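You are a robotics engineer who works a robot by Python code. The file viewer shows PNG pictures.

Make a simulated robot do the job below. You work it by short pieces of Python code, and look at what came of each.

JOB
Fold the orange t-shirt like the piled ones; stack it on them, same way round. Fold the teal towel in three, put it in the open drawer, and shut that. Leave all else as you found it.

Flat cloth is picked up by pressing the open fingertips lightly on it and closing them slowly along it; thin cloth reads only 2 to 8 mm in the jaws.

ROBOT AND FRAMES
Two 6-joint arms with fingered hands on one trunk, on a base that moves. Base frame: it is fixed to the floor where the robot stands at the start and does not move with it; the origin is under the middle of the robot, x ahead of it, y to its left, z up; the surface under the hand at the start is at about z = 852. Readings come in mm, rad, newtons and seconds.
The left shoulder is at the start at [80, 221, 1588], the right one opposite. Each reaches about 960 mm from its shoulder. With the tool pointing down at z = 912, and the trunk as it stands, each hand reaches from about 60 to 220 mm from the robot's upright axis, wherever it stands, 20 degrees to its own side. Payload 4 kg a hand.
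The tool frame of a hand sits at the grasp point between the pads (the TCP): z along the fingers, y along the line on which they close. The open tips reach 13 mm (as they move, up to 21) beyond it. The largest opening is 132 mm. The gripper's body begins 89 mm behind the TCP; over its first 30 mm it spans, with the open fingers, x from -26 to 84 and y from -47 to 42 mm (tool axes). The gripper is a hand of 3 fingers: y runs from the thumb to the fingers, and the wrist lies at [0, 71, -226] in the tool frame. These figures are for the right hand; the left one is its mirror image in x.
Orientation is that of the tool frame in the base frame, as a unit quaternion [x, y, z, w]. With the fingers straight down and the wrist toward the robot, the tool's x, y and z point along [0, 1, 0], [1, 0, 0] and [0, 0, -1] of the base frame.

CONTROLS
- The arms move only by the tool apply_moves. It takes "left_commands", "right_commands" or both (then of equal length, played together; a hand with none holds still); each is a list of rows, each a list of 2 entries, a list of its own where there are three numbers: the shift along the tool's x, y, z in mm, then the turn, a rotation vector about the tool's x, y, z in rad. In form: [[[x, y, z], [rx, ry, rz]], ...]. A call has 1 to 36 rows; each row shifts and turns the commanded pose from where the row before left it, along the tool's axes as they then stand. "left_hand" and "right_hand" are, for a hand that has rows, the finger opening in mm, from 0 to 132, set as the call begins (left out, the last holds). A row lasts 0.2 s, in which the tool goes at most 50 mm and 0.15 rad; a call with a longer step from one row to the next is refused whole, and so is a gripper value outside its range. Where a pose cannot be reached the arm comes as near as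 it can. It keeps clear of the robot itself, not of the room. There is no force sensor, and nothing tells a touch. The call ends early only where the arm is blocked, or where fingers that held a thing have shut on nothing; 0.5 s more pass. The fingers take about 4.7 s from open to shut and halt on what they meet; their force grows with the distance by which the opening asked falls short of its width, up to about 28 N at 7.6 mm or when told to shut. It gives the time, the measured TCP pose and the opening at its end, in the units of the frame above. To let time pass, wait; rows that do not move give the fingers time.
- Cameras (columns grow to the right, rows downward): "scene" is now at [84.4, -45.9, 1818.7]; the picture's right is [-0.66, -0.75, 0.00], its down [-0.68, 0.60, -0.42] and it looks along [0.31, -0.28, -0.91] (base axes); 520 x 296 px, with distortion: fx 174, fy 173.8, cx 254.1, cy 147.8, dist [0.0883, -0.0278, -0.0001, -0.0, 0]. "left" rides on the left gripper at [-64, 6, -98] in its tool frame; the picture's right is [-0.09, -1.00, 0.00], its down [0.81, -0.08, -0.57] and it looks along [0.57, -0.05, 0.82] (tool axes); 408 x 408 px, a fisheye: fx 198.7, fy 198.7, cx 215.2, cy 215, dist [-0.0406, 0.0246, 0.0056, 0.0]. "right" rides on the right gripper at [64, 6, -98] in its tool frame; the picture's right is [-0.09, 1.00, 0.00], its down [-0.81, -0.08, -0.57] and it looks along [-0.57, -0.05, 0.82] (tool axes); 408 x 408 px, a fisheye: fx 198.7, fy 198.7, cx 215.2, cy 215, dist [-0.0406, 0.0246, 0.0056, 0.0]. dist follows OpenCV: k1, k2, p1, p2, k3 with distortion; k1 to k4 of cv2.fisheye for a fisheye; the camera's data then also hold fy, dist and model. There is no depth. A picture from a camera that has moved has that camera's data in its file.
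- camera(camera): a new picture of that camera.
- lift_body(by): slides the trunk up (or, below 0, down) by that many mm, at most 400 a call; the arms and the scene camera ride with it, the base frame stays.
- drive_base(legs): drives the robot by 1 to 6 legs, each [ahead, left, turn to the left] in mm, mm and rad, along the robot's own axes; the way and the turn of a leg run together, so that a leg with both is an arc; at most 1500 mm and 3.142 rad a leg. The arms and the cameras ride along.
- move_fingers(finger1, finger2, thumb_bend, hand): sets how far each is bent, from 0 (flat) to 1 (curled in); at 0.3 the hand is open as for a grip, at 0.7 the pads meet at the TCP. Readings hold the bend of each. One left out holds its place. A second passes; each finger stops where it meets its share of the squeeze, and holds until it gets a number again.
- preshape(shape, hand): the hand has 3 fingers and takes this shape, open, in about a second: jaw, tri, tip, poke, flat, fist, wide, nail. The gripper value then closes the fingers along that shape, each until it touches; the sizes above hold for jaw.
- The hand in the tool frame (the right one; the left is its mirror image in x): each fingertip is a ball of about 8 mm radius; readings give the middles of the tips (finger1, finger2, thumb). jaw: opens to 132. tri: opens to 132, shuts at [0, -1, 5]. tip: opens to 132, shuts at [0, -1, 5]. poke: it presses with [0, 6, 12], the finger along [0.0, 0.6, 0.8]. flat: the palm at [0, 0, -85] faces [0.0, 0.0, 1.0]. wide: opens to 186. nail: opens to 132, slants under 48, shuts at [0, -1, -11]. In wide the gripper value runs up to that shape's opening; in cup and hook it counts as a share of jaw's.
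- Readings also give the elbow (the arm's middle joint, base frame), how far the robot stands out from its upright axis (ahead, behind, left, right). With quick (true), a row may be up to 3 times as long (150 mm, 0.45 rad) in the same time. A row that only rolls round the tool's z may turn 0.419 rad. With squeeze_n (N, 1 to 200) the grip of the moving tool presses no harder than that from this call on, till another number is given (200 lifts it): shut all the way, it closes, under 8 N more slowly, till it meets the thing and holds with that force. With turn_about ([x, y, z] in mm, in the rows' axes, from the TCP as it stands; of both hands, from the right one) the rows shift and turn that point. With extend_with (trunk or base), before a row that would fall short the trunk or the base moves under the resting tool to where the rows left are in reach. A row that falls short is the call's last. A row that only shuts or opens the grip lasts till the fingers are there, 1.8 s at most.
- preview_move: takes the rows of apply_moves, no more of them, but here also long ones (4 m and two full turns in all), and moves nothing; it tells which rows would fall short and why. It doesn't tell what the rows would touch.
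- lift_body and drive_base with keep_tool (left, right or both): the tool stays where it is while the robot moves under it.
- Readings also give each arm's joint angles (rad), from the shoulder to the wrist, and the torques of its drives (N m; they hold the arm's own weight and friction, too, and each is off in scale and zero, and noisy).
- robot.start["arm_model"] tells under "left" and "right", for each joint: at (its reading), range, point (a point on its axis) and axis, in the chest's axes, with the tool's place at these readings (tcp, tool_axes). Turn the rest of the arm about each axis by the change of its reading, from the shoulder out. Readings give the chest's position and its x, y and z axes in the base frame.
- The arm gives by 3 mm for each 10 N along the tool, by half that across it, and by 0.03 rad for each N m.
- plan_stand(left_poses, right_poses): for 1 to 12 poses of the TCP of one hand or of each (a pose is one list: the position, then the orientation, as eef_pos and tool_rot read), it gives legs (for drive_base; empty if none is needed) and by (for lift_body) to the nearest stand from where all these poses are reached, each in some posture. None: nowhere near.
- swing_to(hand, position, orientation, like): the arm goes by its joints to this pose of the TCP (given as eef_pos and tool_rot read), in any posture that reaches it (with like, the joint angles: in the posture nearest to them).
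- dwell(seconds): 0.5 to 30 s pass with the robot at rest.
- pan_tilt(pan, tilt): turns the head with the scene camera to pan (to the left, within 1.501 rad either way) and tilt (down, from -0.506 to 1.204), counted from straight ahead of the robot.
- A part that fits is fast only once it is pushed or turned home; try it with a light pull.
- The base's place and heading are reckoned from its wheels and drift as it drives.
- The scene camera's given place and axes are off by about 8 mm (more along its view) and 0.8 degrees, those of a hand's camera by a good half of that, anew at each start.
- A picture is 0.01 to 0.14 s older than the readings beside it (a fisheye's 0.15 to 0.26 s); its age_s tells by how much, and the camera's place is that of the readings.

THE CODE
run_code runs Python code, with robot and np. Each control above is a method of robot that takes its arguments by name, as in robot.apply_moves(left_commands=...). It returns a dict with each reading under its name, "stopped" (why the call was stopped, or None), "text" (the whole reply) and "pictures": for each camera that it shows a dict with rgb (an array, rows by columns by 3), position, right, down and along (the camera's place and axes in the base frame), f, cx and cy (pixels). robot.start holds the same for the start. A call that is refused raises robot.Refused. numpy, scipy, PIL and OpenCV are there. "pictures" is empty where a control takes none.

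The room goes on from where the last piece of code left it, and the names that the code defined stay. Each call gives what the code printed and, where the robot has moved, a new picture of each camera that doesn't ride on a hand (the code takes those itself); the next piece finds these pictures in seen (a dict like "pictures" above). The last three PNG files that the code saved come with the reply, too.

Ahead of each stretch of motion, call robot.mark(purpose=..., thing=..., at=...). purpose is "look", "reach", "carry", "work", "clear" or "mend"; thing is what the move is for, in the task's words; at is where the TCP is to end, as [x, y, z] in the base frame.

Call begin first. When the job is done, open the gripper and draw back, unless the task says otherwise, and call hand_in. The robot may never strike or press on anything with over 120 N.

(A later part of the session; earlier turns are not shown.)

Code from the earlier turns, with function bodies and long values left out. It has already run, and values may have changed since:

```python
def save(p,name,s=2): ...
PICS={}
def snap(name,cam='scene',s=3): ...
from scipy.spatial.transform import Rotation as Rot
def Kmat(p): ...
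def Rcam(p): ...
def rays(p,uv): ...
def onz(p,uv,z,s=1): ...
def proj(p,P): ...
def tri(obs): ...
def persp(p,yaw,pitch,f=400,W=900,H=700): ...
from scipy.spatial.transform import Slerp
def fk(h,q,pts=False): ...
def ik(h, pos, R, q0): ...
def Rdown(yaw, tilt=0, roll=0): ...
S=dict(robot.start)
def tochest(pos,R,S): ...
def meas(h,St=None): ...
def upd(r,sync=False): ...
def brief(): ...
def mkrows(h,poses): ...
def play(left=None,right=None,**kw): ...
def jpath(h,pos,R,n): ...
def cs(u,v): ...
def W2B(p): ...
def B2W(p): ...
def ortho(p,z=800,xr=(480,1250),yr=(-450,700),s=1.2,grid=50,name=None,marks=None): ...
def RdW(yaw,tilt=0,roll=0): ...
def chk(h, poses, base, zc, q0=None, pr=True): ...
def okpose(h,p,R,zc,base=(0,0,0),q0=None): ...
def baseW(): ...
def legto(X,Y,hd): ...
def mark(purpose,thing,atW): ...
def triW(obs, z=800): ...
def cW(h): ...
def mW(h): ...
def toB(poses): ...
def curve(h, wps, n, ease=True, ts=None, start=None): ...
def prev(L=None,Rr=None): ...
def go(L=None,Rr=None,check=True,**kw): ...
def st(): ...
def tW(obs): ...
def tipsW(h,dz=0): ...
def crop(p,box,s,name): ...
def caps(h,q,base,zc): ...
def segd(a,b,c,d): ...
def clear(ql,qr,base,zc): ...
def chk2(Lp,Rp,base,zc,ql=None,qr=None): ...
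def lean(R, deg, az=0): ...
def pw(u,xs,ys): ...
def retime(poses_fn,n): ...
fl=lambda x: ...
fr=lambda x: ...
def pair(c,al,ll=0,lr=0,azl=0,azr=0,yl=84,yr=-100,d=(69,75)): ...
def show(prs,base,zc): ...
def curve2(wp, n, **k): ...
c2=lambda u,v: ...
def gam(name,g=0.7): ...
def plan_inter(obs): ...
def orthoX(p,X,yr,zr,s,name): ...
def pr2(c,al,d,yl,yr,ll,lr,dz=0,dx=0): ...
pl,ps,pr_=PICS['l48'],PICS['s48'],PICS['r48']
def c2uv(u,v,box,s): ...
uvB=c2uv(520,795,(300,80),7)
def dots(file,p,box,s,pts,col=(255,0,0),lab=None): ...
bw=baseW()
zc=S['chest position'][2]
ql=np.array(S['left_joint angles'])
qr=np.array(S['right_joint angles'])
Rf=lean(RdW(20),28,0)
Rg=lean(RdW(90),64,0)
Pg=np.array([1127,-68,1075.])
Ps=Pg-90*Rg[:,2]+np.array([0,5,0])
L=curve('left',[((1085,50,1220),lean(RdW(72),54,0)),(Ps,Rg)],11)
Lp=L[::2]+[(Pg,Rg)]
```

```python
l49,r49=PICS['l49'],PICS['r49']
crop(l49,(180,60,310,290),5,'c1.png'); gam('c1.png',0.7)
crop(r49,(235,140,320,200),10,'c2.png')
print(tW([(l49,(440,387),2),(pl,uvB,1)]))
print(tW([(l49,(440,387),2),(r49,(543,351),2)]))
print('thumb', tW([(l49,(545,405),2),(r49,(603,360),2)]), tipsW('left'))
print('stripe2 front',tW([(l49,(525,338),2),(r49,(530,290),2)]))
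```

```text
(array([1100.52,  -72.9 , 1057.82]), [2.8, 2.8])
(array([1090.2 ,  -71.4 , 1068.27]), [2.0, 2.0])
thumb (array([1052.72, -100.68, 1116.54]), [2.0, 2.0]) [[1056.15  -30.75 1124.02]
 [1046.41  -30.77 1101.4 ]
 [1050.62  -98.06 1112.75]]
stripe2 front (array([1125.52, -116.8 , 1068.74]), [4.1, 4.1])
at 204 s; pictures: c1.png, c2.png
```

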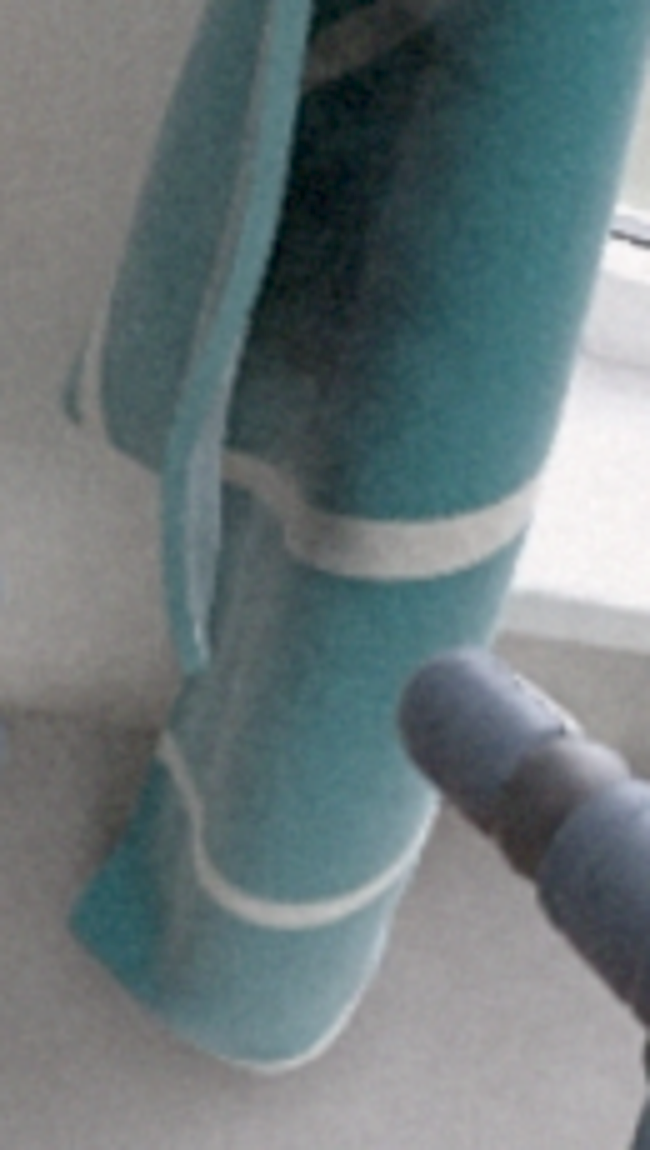

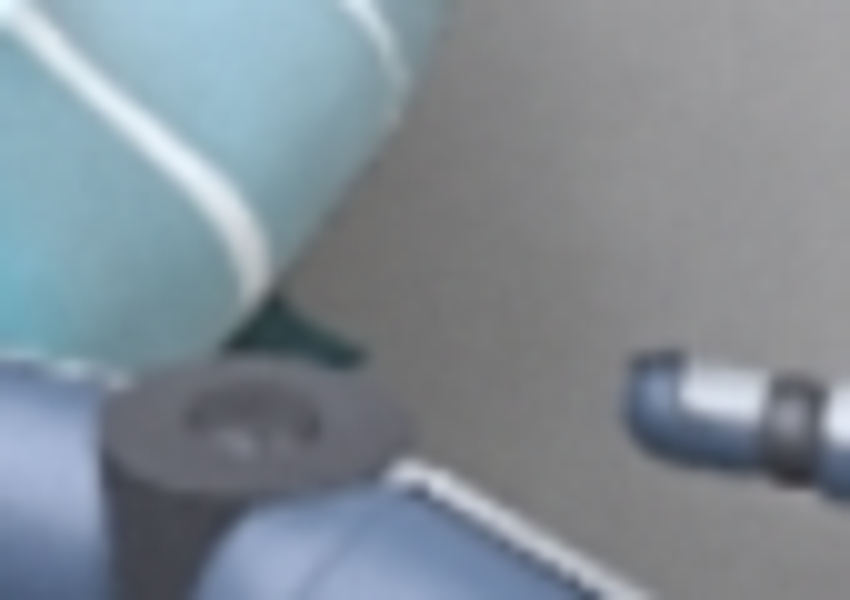

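```python
Pg=np.array([1118,-65,1088.])
mark('mend','teal towel',Pg)
L=curve('left',[(Pg,Rg)],5)
go(L,None,left_hand=32); st()
snap('l50','left',2); snap('r50','right',2)
```

```text
preview [(19.1, 0.0)] every row is in reach
left W [1119.49  -65.85 1088.1 ] err [ 1.49 -0.85  0.1 ] roterr 0.002 w 31.2 tips [[-12.5, 23.6, 4.7], [12.5, 24.4, 6.3], [-0.7, -24.7, 3.9]] tip z [1089.29 1066.1  1079.04] 
   q [-0.59  0.36  1.15  0.5  -0.31  1.34] tq [ 0.59 15.89  5.58  0.2   0.67 -0.35]
right W [1160.69 -111.8  1316.3 ] err [ 0.69 -0.8   1.3 ] roterr 0.003 w 0.0 tips [[11.9, 4.0, 2.8], [-11.8, 5.9, 4.0], [0.0, -3.3, 1.7]] tip z [1305.81 1302.27 1307.26] 
   q [-0.03  0.71  1.58  0.25 -1.43  2.79] tq [-1.36 19.99  6.68  0.06  0.69  0.03]
t 205.4 base [411.99  63.39  -0.2 ] chest z 1586.5 stopped None
at 206 s; pictures: scene, l50.png, r50.png
```

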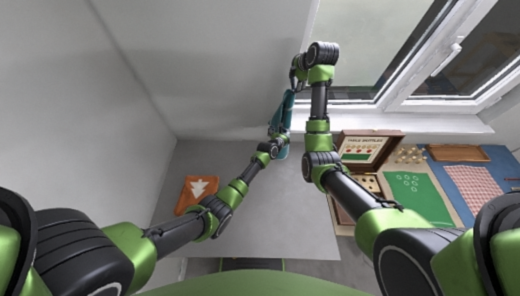

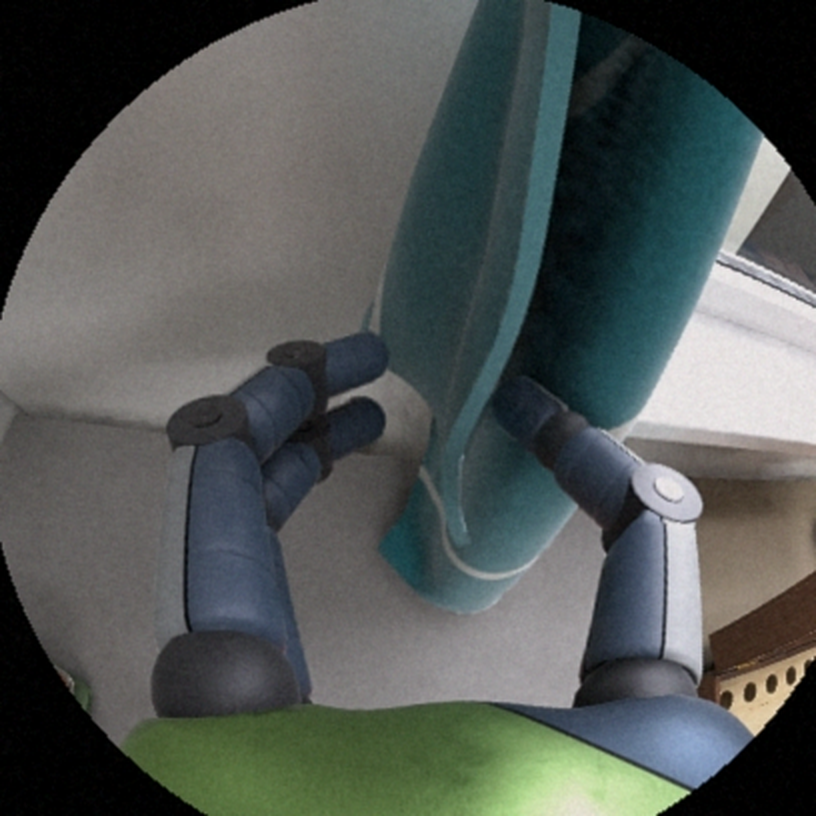

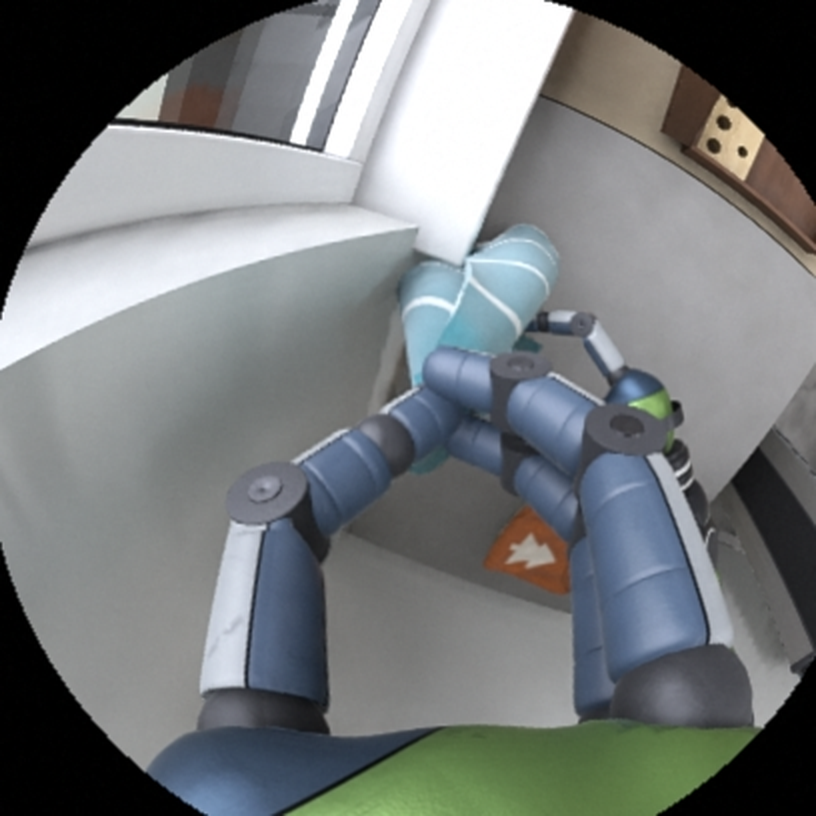

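```python
l50,r50=PICS['l50'],PICS['r50']
B1,e=tW([(l50,(463,541),2),(r50,(541,346),2)]); print(B1,e)
print(tW([(l50,(463,541),2),(l49,(440,387),2)]))
p,R=mW('left'); print('B in tool',R.T@(B1-p))
for uv in ((432,420),(385,372),(480,390),(520,300)):
    d=rays(l50,(np.array(uv)+.5)/2-.5)[0]; o=np.array(l50['position'])
    print(uv,[np.round(R.T@(B2W(o+d*t)-p)).tolist() for t in (90,110,130,160,200)])
```

```text
[1090.75  -77.27 1062.9 ] [2.3, 2.3]
(array([1084.42,  -72.42, 1079.37]), [3.8, 3.8])
B in tool [ 35.21 -11.43 -14.86]
(432, 420) [[-14.0, 2.0, -23.0], [-3.0, 1.0, -6.0], [8.0, -0.0, 10.0], [24.0, -2.0, 35.0], [46.0, -4.0, 69.0]]
(385, 372) [[-23.0, 13.0, -18.0], [-14.0, 15.0, -0.0], [-5.0, 16.0, 17.0], [9.0, 19.0, 44.0], [27.0, 22.0, 80.0]]
(480, 390) [[-21.0, -8.0, -20.0], [-12.0, -12.0, -3.0], [-3.0, -15.0, 15.0], [11.0, -20.0, 41.0], [30.0, -27.0, 75.0]]
(520, 300) [[-42.0, -15.0, -13.0], [-37.0, -20.0, 5.0], [-32.0, -25.0, 24.0], [-25.0, -32.0, 52.0], [-15.0, -42.0, 90.0]]
at 206 s; pictures: none, as the robot has not moved
```

```python
mark('mend','teal towel',Pg)
go([cW('left')],None,check=False,left_hand=0); st()
snap('l51','left',2)
```

```text
left W [1118.8   -65.34 1088.5 ] err [ 0.8  -0.34  0.5 ] roterr 0.002 w 0.0 tips [[-11.9, 5.9, 6.1], [12.3, 4.9, 6.2], [0.7, -7.3, 5.5]] tip z [1088.55 1066.73 1077.47] 
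   q [-0.59  0.35  1.15  0.5  -0.32  1.34] tq [ 0.36 14.55  5.88  0.    0.67 -0.39]
right W [1160.79 -111.77 1316.2 ] err [ 0.79 -0.77  1.2 ] roterr 0.003 w 0.0 tips [[11.9, 4.0, 2.8], [-11.8, 5.9, 4.0], [0.0, -3.3, 1.7]] tip z [1305.71 1302.17 1307.16] 
   q [-0.03  0.71  1.58  0.25 -1.43  2.79] tq [-1.48 20.36  6.31  0.02  0.66 -0.01]
t 208.9 base [411.99  63.39  -0.2 ] chest z 1586.5 stopped None
at 209 s; pictures: scene, l51.png
```

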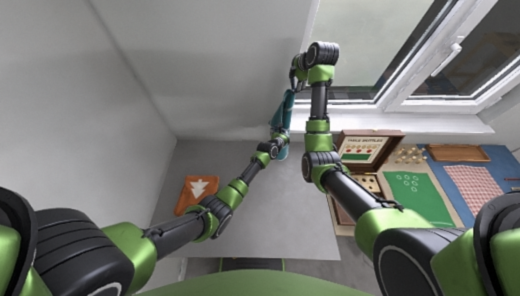

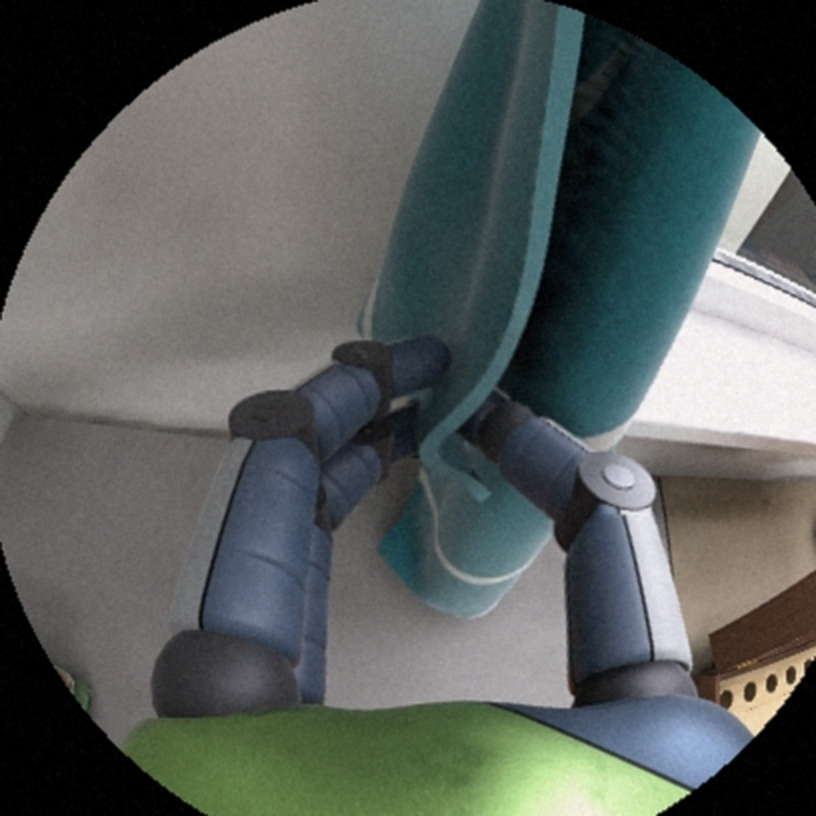

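```python
ql=np.array(S['left_joint angles']); qr=np.array(S['right_joint angles'])
pL0,RL0=cW('left'); pR0,RR0=cW('right')
RL1=lean(RdW(12),55,0)
pR1=np.array([1120,-125,1315.]); RR1=RR0
n=14
u=np.arange(1,n+1)/n; u=0.55*u+0.45*(0.5-0.5*np.cos(np.pi*u))
d0=pL0-pR0; d1=np.array([0,232,0.]); 
ax=np.cross(d0,d1); ang=np.arctan2(np.linalg.norm(ax),d0@d1); ax/=np.linalg.norm(ax)
sl=Slerp([0,1],Rot.from_matrix([RL0,RL1]))
L=[];Rr=[]
for t in u:
    pr1=pR0+(pR1-pR0)*t
    r=np.linalg.norm(d0)*(1-t)+232*t-14*np.sin(np.pi*t)
    d=Rot.from_rotvec(ax*ang*t).apply(d0/np.linalg.norm(d0))*r
    L.append((pr1+d,sl(t).as_matrix())); Rr.append((pr1,RR1))
a,b=chk2(L[::2]+L[-1:],Rr[::2]+Rr[-1:],bw,zc,ql,qr); prev(L,Rr)
```

```text
[1117.  -52. 1093.] [-0.55  0.35  1.18  0.52 -0.4   1.27] 0 | [1158. -112. 1315.] [-0.03  0.72  1.55  0.25 -1.41  2.79] 0 (133, 'wr', 'el')
[1116.  -19. 1111.] [-0.49  0.31  1.34  0.48 -0.65  1.19] 0 | [1153. -113. 1315.] [-0.03  0.71  1.57  0.25 -1.42  2.79] 0 (138, 'cam', 'fi')
[1115.   18. 1140.] [-0.42  0.29  1.49  0.42 -0.95  1.09] 0 | [1147. -116. 1315.] [-0.02  0.69  1.6   0.25 -1.43  2.79] 0 (133, 'cam', 'fi')
[1115.   52. 1178.] [-0.36  0.32  1.61  0.35 -1.27  0.96] 0 | [1140. -118. 1315.] [-0.02  0.68  1.63  0.26 -1.45  2.79] 0 (130, 'cam', 'fi')
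[1116.   79. 1221.] [-0.32  0.39  1.69  0.27 -1.56  0.82] 0 | [1133. -120. 1315.] [-0.01  0.66  1.66  0.26 -1.46  2.79] 0 (130, 'cam', 'fi')
[1117.   97. 1265.] [-0.31  0.47  1.73  0.18 -1.8   0.68] 0 | [1127. -123. 1315.] [-0.01  0.65  1.69  0.26 -1.48  2.79] 0 (132, 'cam', 'fi')
[1119.  105. 1301.] [-0.32  0.55  1.74  0.09 -1.97  0.55] 0 | [1122. -124. 1315.] [-0.01  0.64  1.71  0.26 -1.49  2.79] 0 (125, 'cam', 'lk')
[1120.  107. 1315.] [-0.32  0.57  1.74  0.04 -2.01  0.5 ] 3 | [1120. -125. 1315.] [-0.01  0.64  1.71  0.26 -1.49  2.79] 0 (122, 'cam', 'lk')
preview [(26.0, 0.122), (3.8, 0.0)] left hand would fall short: row 14 (row 14: joint 5 at its end (1 is at the shoulder); short by 5.0 mm and 0.017 rad; no clear posture reaches the last pose from here; it does with the base 0.0 mm ahead and 100.0 to the left; it does with the tool turned by [-0.07, 0.175, 0.175] rad about the base axes; with extend_with the robot looks for a place from which the rows are in reach)
left fingertips at the last pose, as now bent (base frame): [[-1107.0, 248.0, 1319.0], [-1111.0, 225.0, 1314.0], [-1101.0, 236.0, 1307.0]]
right fingertips at the last pose, as now bent (base frame): [[-1030.0, 468.0, 1314.0], [-1025.0, 445.0, 1310.0], [-1034.0, 455.0, 1315.0]]
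at 209 s; pictures: scene
```

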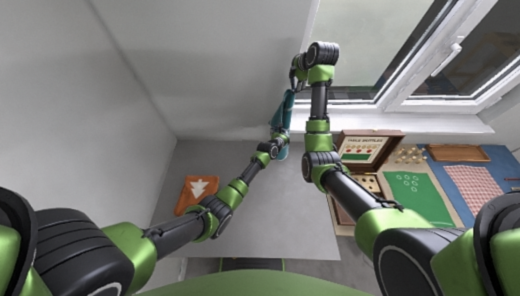

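```python
RL1=lean(RdW(15),60,0); pR1=np.array([1125,-125,1303.])
sl=Slerp([0,1],Rot.from_matrix([RL0,RL1]))
L=[];Rr=[]
for t in u:
    pr1=pR0+(pR1-pR0)*t
    r=np.linalg.norm(d0)*(1-t)+232*t-14*np.sin(np.pi*t)
    d=Rot.from_rotvec(ax*ang*t).apply(d0/np.linalg.norm(d0))*r
    L.append((pr1+d,sl(t).as_matrix())); Rr.append((pr1,RR1))
mark('mend','teal towel',L[-1][0])
go(L,Rr); st()
snap('l52','left',2); snap('s52','scene',3); snap('r52','right',2)
```

```text
preview [(25.1, 0.117), (3.5, 0.0)] every row is in reach
left W [1125.5   107.14 1303.6 ] err [0.5  0.14 0.6 ] roterr 0.004 w 0.0 tips [[-11.9, 5.9, 6.1], [11.8, 4.8, 6.0], [-0.4, -5.5, 5.4]] tip z [1300.12 1294.   1288.38] 
   q [-0.33  0.5   1.8   0.04 -1.9   0.53] tq [ 0.37 17.    4.73  0.22  0.46 -0.3 ]
right W [1125.36 -125.13 1304.  ] err [ 0.36 -0.13  1.  ] roterr 0.003 w 0.0 tips [[11.9, 4.0, 2.8], [-11.8, 5.9, 4.0], [0.0, -3.3, 1.7]] tip z [1293.51 1289.97 1294.96] 
   q [-0.01  0.61  1.73  0.27 -1.48  2.79] tq [-0.51 18.17  6.23  0.14  0.52 -0.01]
t 212.2 base [411.99  63.39  -0.2 ] chest z 1586.5 stopped None
at 214 s; pictures: scene, l52.png, s52.png, r52.png
```

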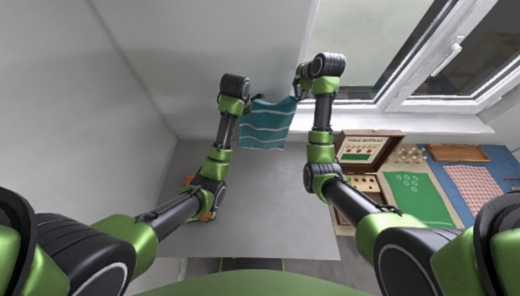

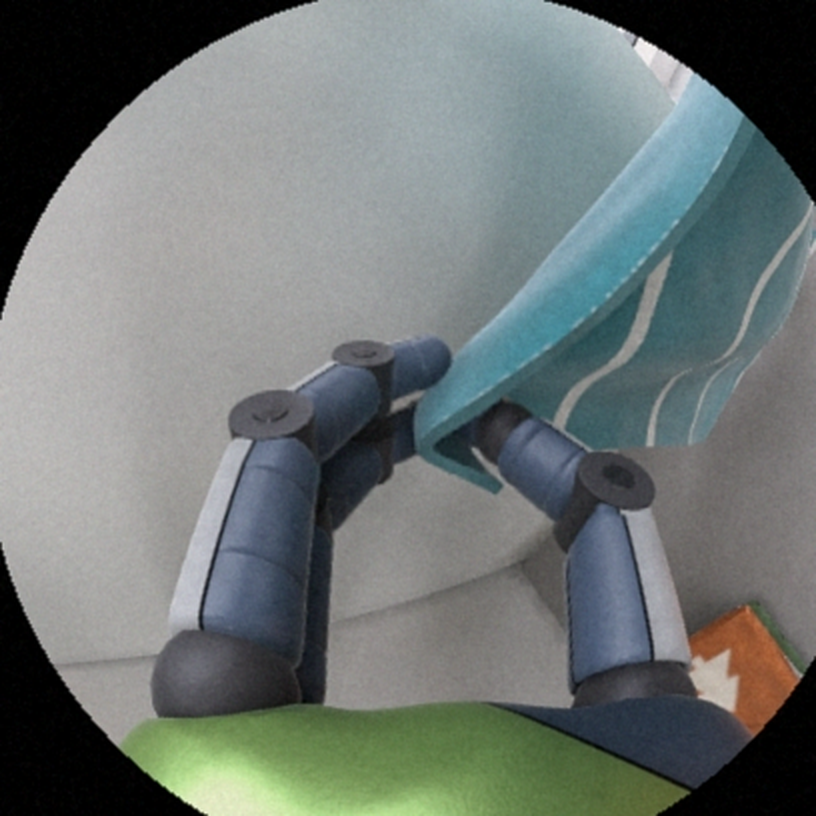

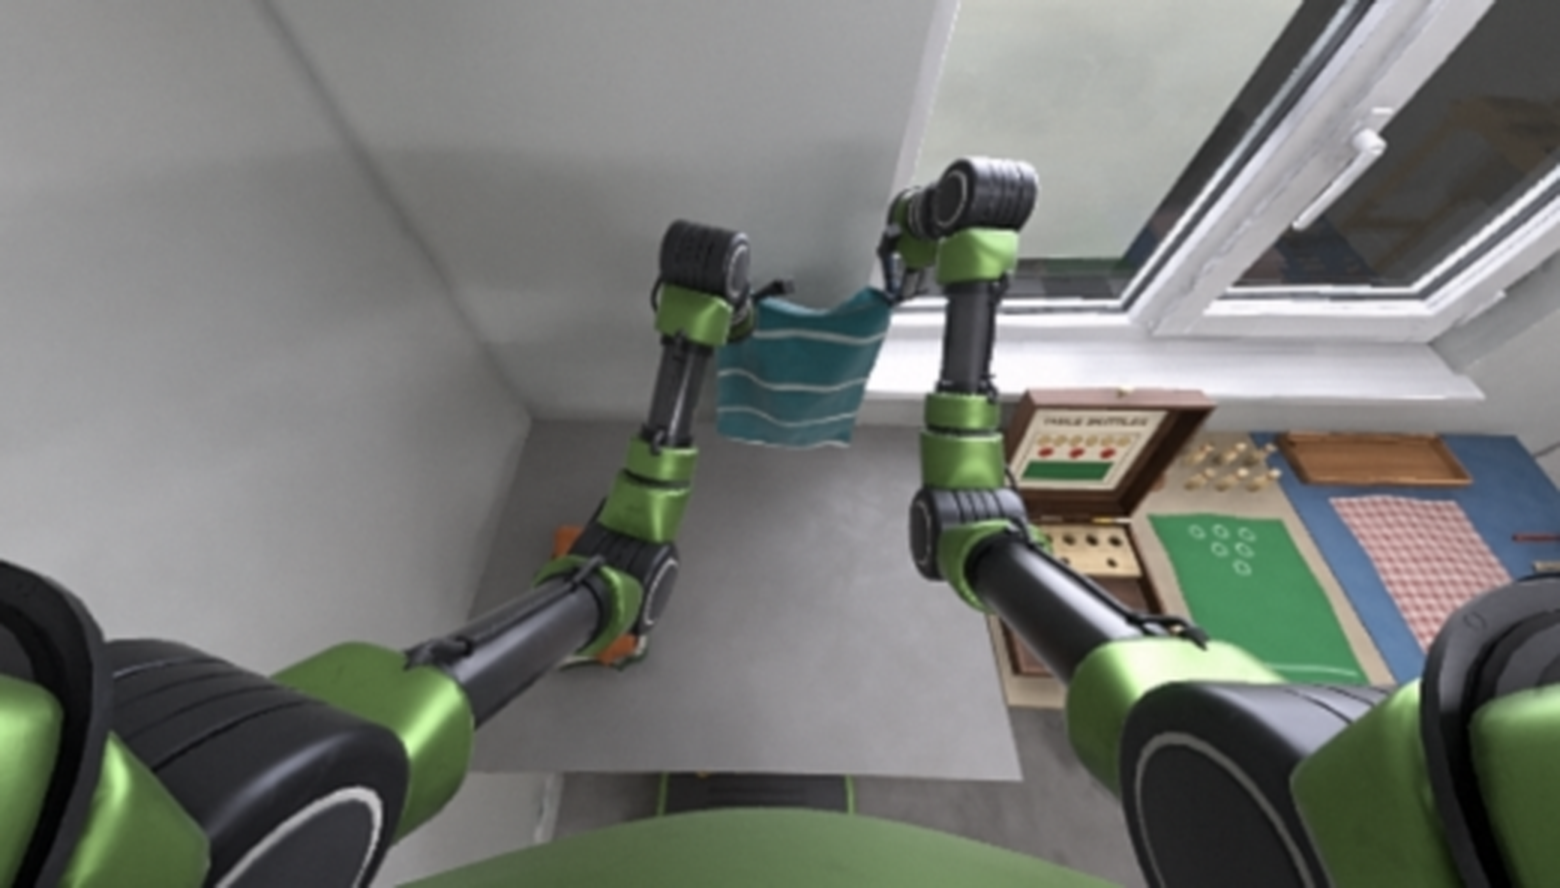

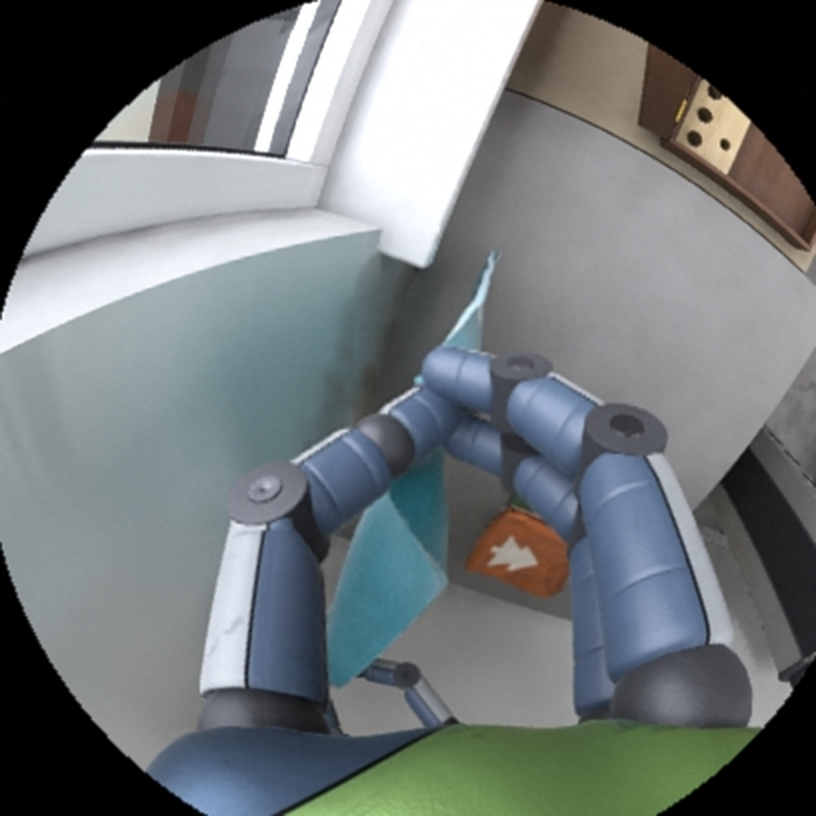

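```python
l52,r52,s52=PICS['l52'],PICS['r52'],PICS['s52']
crop(s52,(230,85,305,155),12,'c1.png'); gam('c1.png',0.8)
crop(l52,(265,90,408,240),6,'c2.png')
print('A',tW([(s52,(717,437),3),(l52,(707,440),2)]))
print('D',tW([(s52,(849,446),3),(r52,(497,253),2)]))
orthoX(s52,1150,(-250,250),(780,1400),1.5,'c3.png')
```

```text
A (array([1122.11,  152.74,  912.09]), [8.0, 8.0])
D (array([1130.38, -129.04,  861.47]), [6.1, 6.1])
at 214 s; pictures: c1.png, c2.png, c3.png
```

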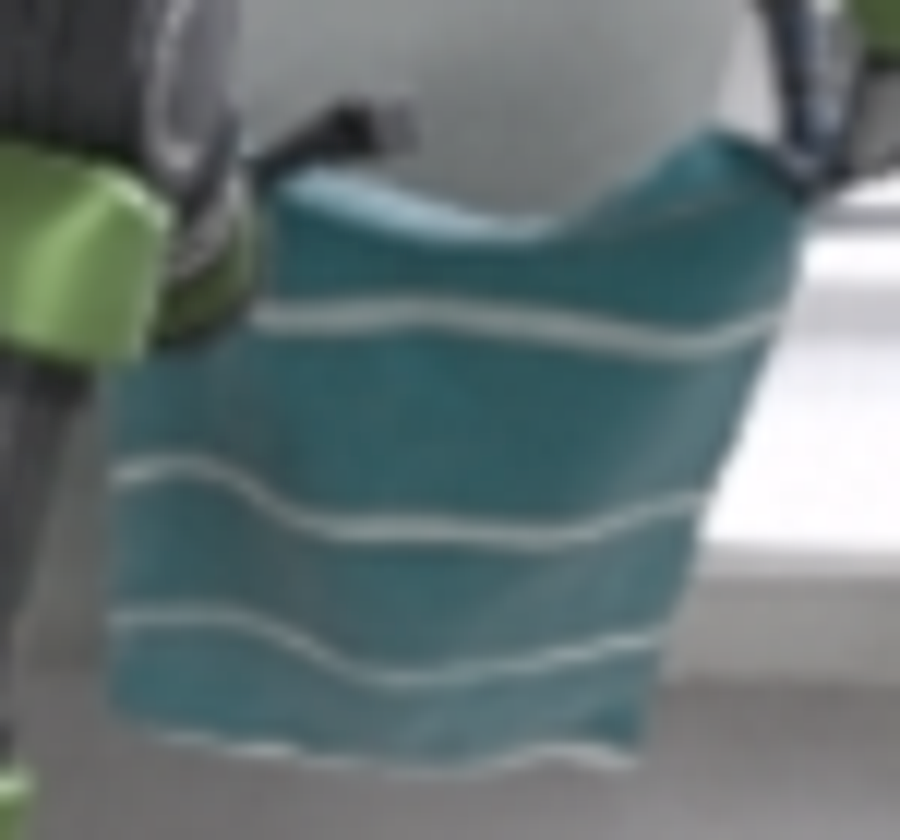

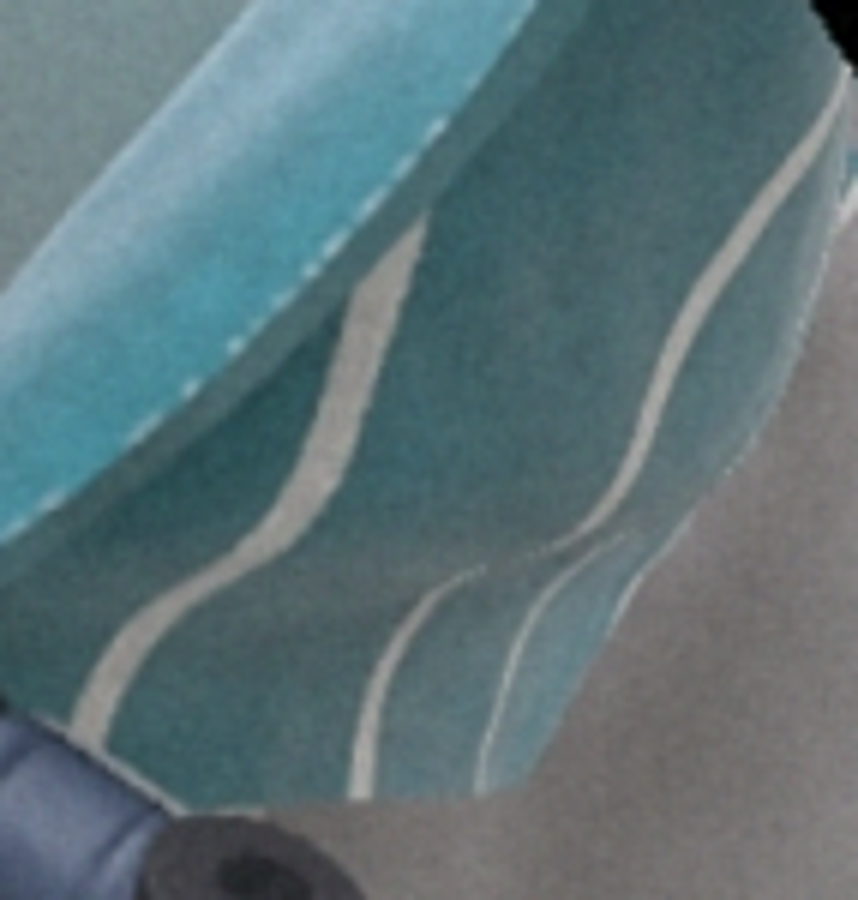

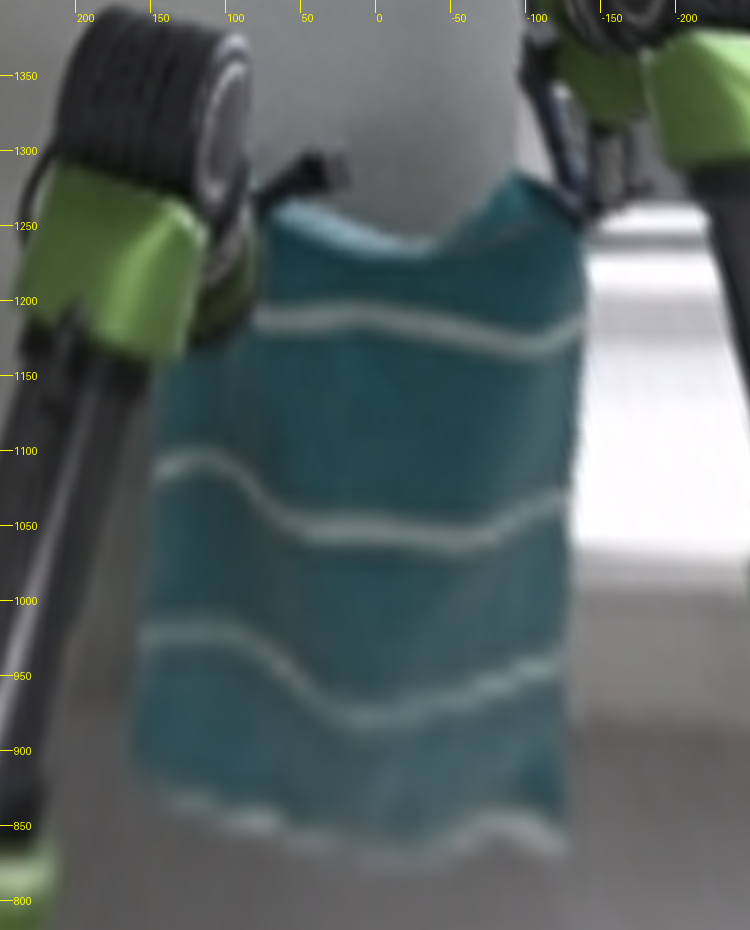

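```python
def onX(p,uv,X):
    d=rays(p,np.array(uv,float).reshape(1,2))[0]; o=np.array(p['position'],float)
    a=B2W(o); b=B2W(o+d*100); t=(X-a[0])/(b[0]-a[0]); return a+(b-a)*t
box=(230,85)
for nm,uv in (('pinchR',(812,190)),('peak',(712,130)),('s1R',(780,318)),('s2R',(708,497)),('s3R',(662,637)),('hemR',(637,765)),('s2L',(112,477)),('s3L',(108,620)),('hemL',(108,712))):
    print(nm,[np.round(onX(s52,c2uv(*uv,box,12),X)).tolist() for X in (1115,1135,1155)])
for nm,a_,b_ in (('s2L',(112,477),(360,798)),('s3L',(108,620),(482,793)),('hemL',(108,712),(522,790))):
    print(nm,tW([(s52,c2uv(*a_,box,12),1),(l52,c2uv(*b_,(265,90),6),1)]))
crop(r52,(150,110,290,360),4,'c3.png')
pts=[onX(s52,c2uv(712,130,box,12),X) for X in (1100,1120,1140,1160,1180)]
dots('c3.png',r52,(150,110),4,pts,lab=['pk1100','1120','1140','1160','1180'])
pts=[onX(s52,c2uv(780,318,box,12),X) for X in (1120,1140,1160,1180)]
dots('c3.png',r52,(150,110),4,pts,col=(255,255,0),lab=['s1 1120','1140','1160','1180'])
pts=[onX(s52,c2uv(708,497,box,12),X) for X in (1120,1140,1160,1180)]
dots('c3.png',r52,(150,110),4,pts,col=(0,255,0),lab=['s2 1120','1140','1160','1180'])
save(PICS['r43'],'c1.png',2); save(PICS['r42'],'c2.png',2)
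```

```text
pinchR [[1115.0, -126.0, 1286.0], [1135.0, -133.0, 1268.0], [1155.0, -139.0, 1249.0]]
peak [[1115.0, -85.0, 1314.0], [1135.0, -90.0, 1297.0], [1155.0, -95.0, 1279.0]]
s1R [[1115.0, -128.0, 1221.0], [1135.0, -134.0, 1200.0], [1155.0, -141.0, 1180.0]]
s2R [[1115.0, -118.0, 1111.0], [1135.0, -124.0, 1087.0], [1155.0, -131.0, 1063.0]]
s3R [[1115.0, -114.0, 1007.0], [1135.0, -120.0, 979.0], [1155.0, -126.0, 951.0]]
hemR [[1115.0, -118.0, 891.0], [1135.0, -124.0, 859.0], [1155.0, -130.0, 828.0]]
s2L [[1115.0, 143.0, 1127.0], [1135.0, 145.0, 1103.0], [1155.0, 148.0, 1080.0]]
s3L [[1115.0, 152.0, 1022.0], [1135.0, 155.0, 995.0], [1155.0, 158.0, 968.0]]
hemL [[1115.0, 158.0, 943.0], [1135.0, 162.0, 914.0], [1155.0, 165.0, 884.0]]
s2L (array([1122.73,  138.8 , 1113.19]), [6.0, 6.0])
s3L (array([1117.88,  145.3 , 1013.38]), [8.5, 8.5])
hemL (array([1120.07,  152.79,  931.83]), [7.1, 7.1])
at 214 s; pictures: c3.png, c1.png, c2.png
```

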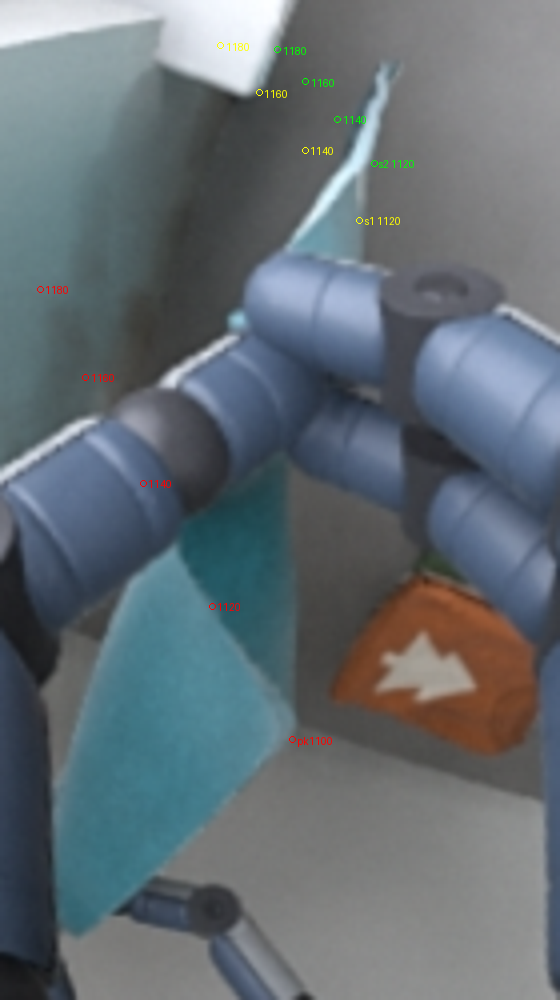

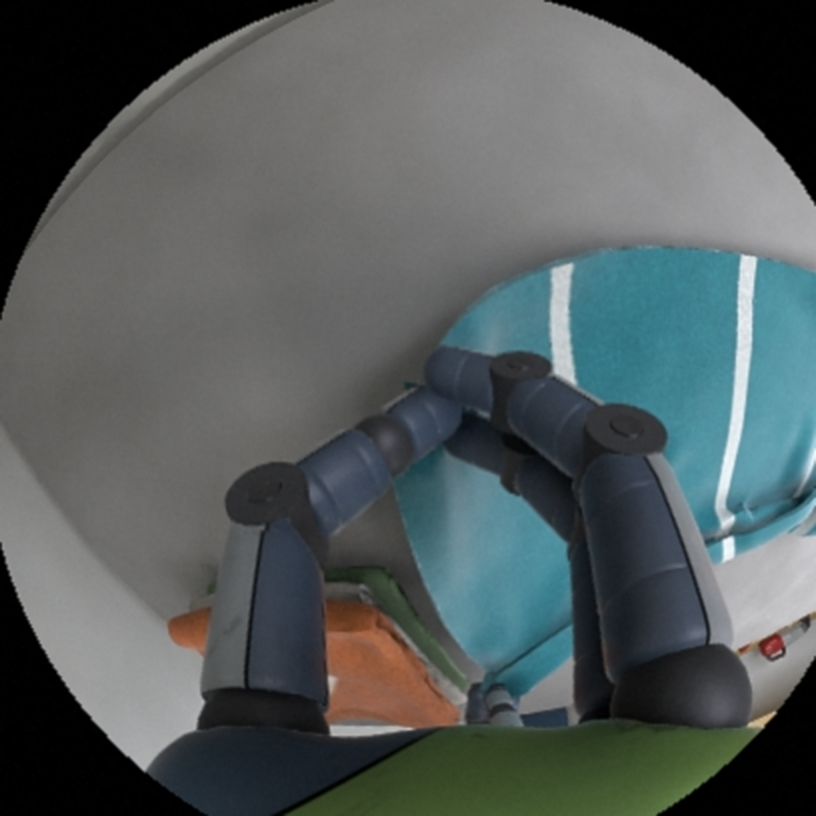

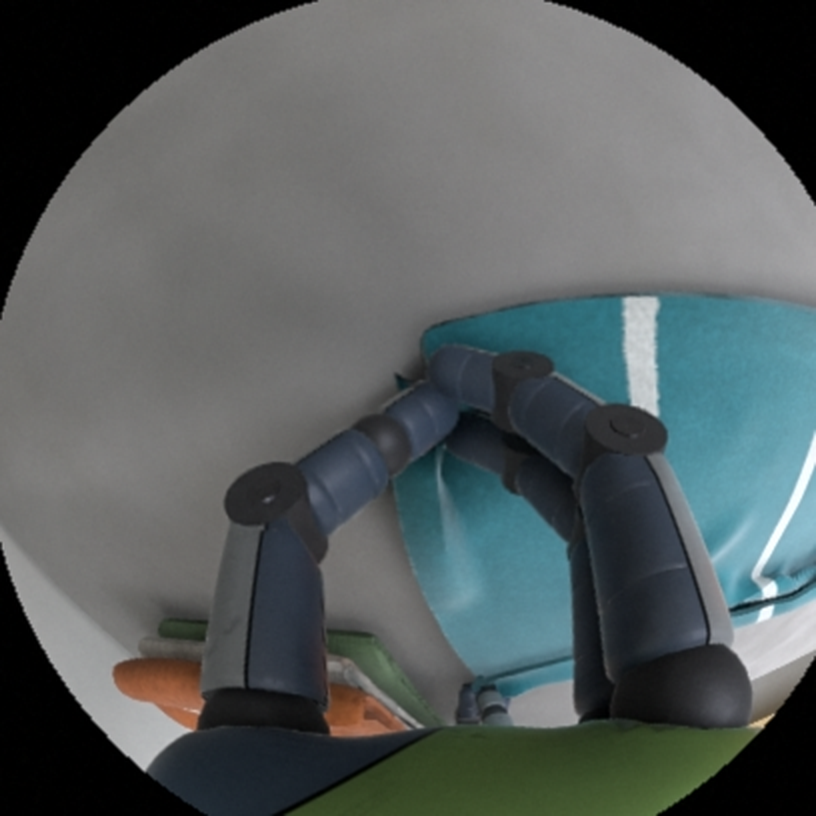

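```python
ql=np.array(S['left_joint angles']); qr=np.array(S['right_joint angles'])
def PL(X,z,ln,yw=12,Y=113): return (np.array([X,Y,z],float),lean(RdW(yw),ln,0))
def PR(X,z,ln,yw=-156,Y=-133): return (np.array([X,Y,z],float),lean(RdW(yw),ln,0))
Lp=[PL(1125,1258,60),PL(1060,1185,55),PL(900,1070,42),PL(692,950,28),PL(770,940,10),PL(840,885,0),PL(872,830,-6)]
Rp=[PR(1125,1258,12),PR(1055,1200,12),PR(890,1085,10),PR(680,962,5),PR(770,958,-5),PR(852,897,-15),PR(890,830,-22)]
a,b=chk2(Lp,Rp,bw,1541,ql,qr)
print()
a,b=chk2(Lp,Rp,bw,1586,ql,qr)
```

```text
[1125.  113. 1258.] [-0.32  0.52  1.77  0.02 -1.91  0.47] 0 | [1125. -133. 1258.] [ 0.01  0.63  1.69  0.28 -1.46  2.77] 0 (138, 'cam', 'lk')
[1060.  113. 1185.] [-0.35  0.33  1.88  0.03 -1.9   0.51] 0 | [1055. -133. 1200.] [ 0.01  0.39  1.91  0.28 -1.44  2.77] 0 (138, 'cam', 'lk')
[ 900.  113. 1070.] [-0.47 -0.03  2.06  0.11 -1.93  0.67] 0 | [ 890. -133. 1085.] [ 0.02 -0.15  2.22  0.3  -1.26  2.71] 0 (131, 'cam', 'lk')
[692. 113. 950.] [-0.78 -0.43  2.1   0.24 -1.72  0.99] 0 | [ 680. -133.  962.] [ 0.05 -0.76  2.26  0.42 -0.82  2.48] 0 (126, 'cam', 'lk')
[770. 113. 940.] [-0.48 -0.13  1.82  0.39 -2.01  0.8 ] 13 | [ 770. -133.  958.] [ 0.02 -0.39  2.09  0.3  -1.16  2.67] 0 (128, 'cam', 'lk')
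[840. 113. 885.] [-0.36  0.19  1.27  0.4  -2.01  0.66] 10 | [ 852. -133.  897.] [ 0.01 -0.05  1.63  0.29 -1.21  2.69] 0 (126, 'cam', 'lk')
[872. 113. 830.] [-0.32  0.48  0.64  0.37 -1.84  0.51] 0 | [ 890. -133.  830.] [ 0.01  0.18  1.16  0.31 -1.09  2.66] 0 (126, 'cam', 'lk')

[1125.  113. 1258.] [-0.32  0.45  1.72  0.02 -1.8   0.47] 0 | [1125. -133. 1258.] [ 0.01  0.56  1.65  0.28 -1.36  2.75] 0 (138, 'cam', 'lk')
[1060.  113. 1185.] [-0.35  0.27  1.81  0.03 -1.78  0.51] 0 | [1055. -133. 1200.] [ 0.01  0.32  1.85  0.28 -1.33  2.73] 0 (138, 'cam', 'lk')
[ 900.  113. 1070.] [-0.47 -0.07  1.96  0.1  -1.8   0.66] 0 | [ 890. -133. 1085.] [ 0.02 -0.19  2.12  0.31 -1.12  2.66] 0 (131, 'cam', 'lk')
[692. 113. 950.] [-0.78 -0.42  1.96  0.24 -1.59  0.96] 0 | [ 680. -133.  962.] [ 0.05 -0.73  2.11  0.47 -0.72  2.41] 0 (126, 'cam', 'lk')
[770. 113. 940.] [-0.47 -0.09  1.66  0.38 -1.96  0.75] 0 | [ 770. -133.  958.] [ 0.02 -0.38  1.96  0.33 -1.04  2.62] 0 (127, 'cam', 'lk')
[840. 113. 885.] [-0.36  0.24  1.08  0.38 -1.91  0.59] 0 | [ 852. -133.  897.] [ 0.01 -0.03  1.48  0.31 -1.08  2.65] 0 (126, 'cam', 'lk')
[872. 113. 830.] [-0.32  0.64  0.21  0.36 -1.55  0.4 ] 11 | [ 890. -133.  830.] [ 0.01  0.24  0.92  0.34 -0.93  2.59] 0 (129, 'cam', 'lk')
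at 214 s; pictures: none, as the robot has not moved
```

```python
Lw=[PL(1078,1222,57),PL(905,1072,42),PL(694,950,28)]
Rw=[PR(1074,1236,12),PR(895,1086,10),PR(680,962,5)]
ts=[0,90,320,565]
L=curve('left',Lw,22,ts=ts); Rr=curve('right',Rw,22,ts=ts)
print([round(np.linalg.norm(a[0]-b[0])) for a,b in zip(L,Rr)])
mark('work','teal towel',Rr[-1][0])
go(L,Rr); st()
snap('l53','left',2); snap('s53','scene',3); snap('r53','right',2)
```

```text
[235, 239, 243, 246, 246, 247, 247, 247, 247, 247, 247, 247, 247, 247, 247, 247, 247, 247, 247, 247, 247, 247]
preview [(32.4, 0.037), (33.3, 0.011)] every row is in reach
left W [694.49 113.46 949.8 ] err [ 0.49  0.46 -0.2 ] roterr 0.005 w 0.0 tips [[-11.8, 4.4, 6.1], [11.8, 4.8, 6.0], [-0.7, -6.1, 4.0]] tip z [939.6  937.59 935.52] 
   q [-0.79 -0.42  1.96  0.23 -1.59  0.96] tq [ 1.34  0.26  4.41  0.03 -0.11 -0.19]
right W [ 679.07 -131.17  963.8 ] err [-0.93  1.83  1.8 ] roterr 0.006 w 0.0 tips [[11.9, 4.0, 2.8], [-11.8, 5.9, 4.0], [0.0, -3.3, 1.7]] tip z [953.05 950.99 954.37] 
   q [ 0.06 -0.74  2.12  0.48 -0.71  2.4 ] tq [-0.79 -4.18  6.98 -0.08  0.35 -0.06]
t 219.9 base [411.99  63.39  -0.2 ] chest z 1586.5 stopped None
at 220 s; pictures: scene, l53.png, s53.png, r53.png
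```

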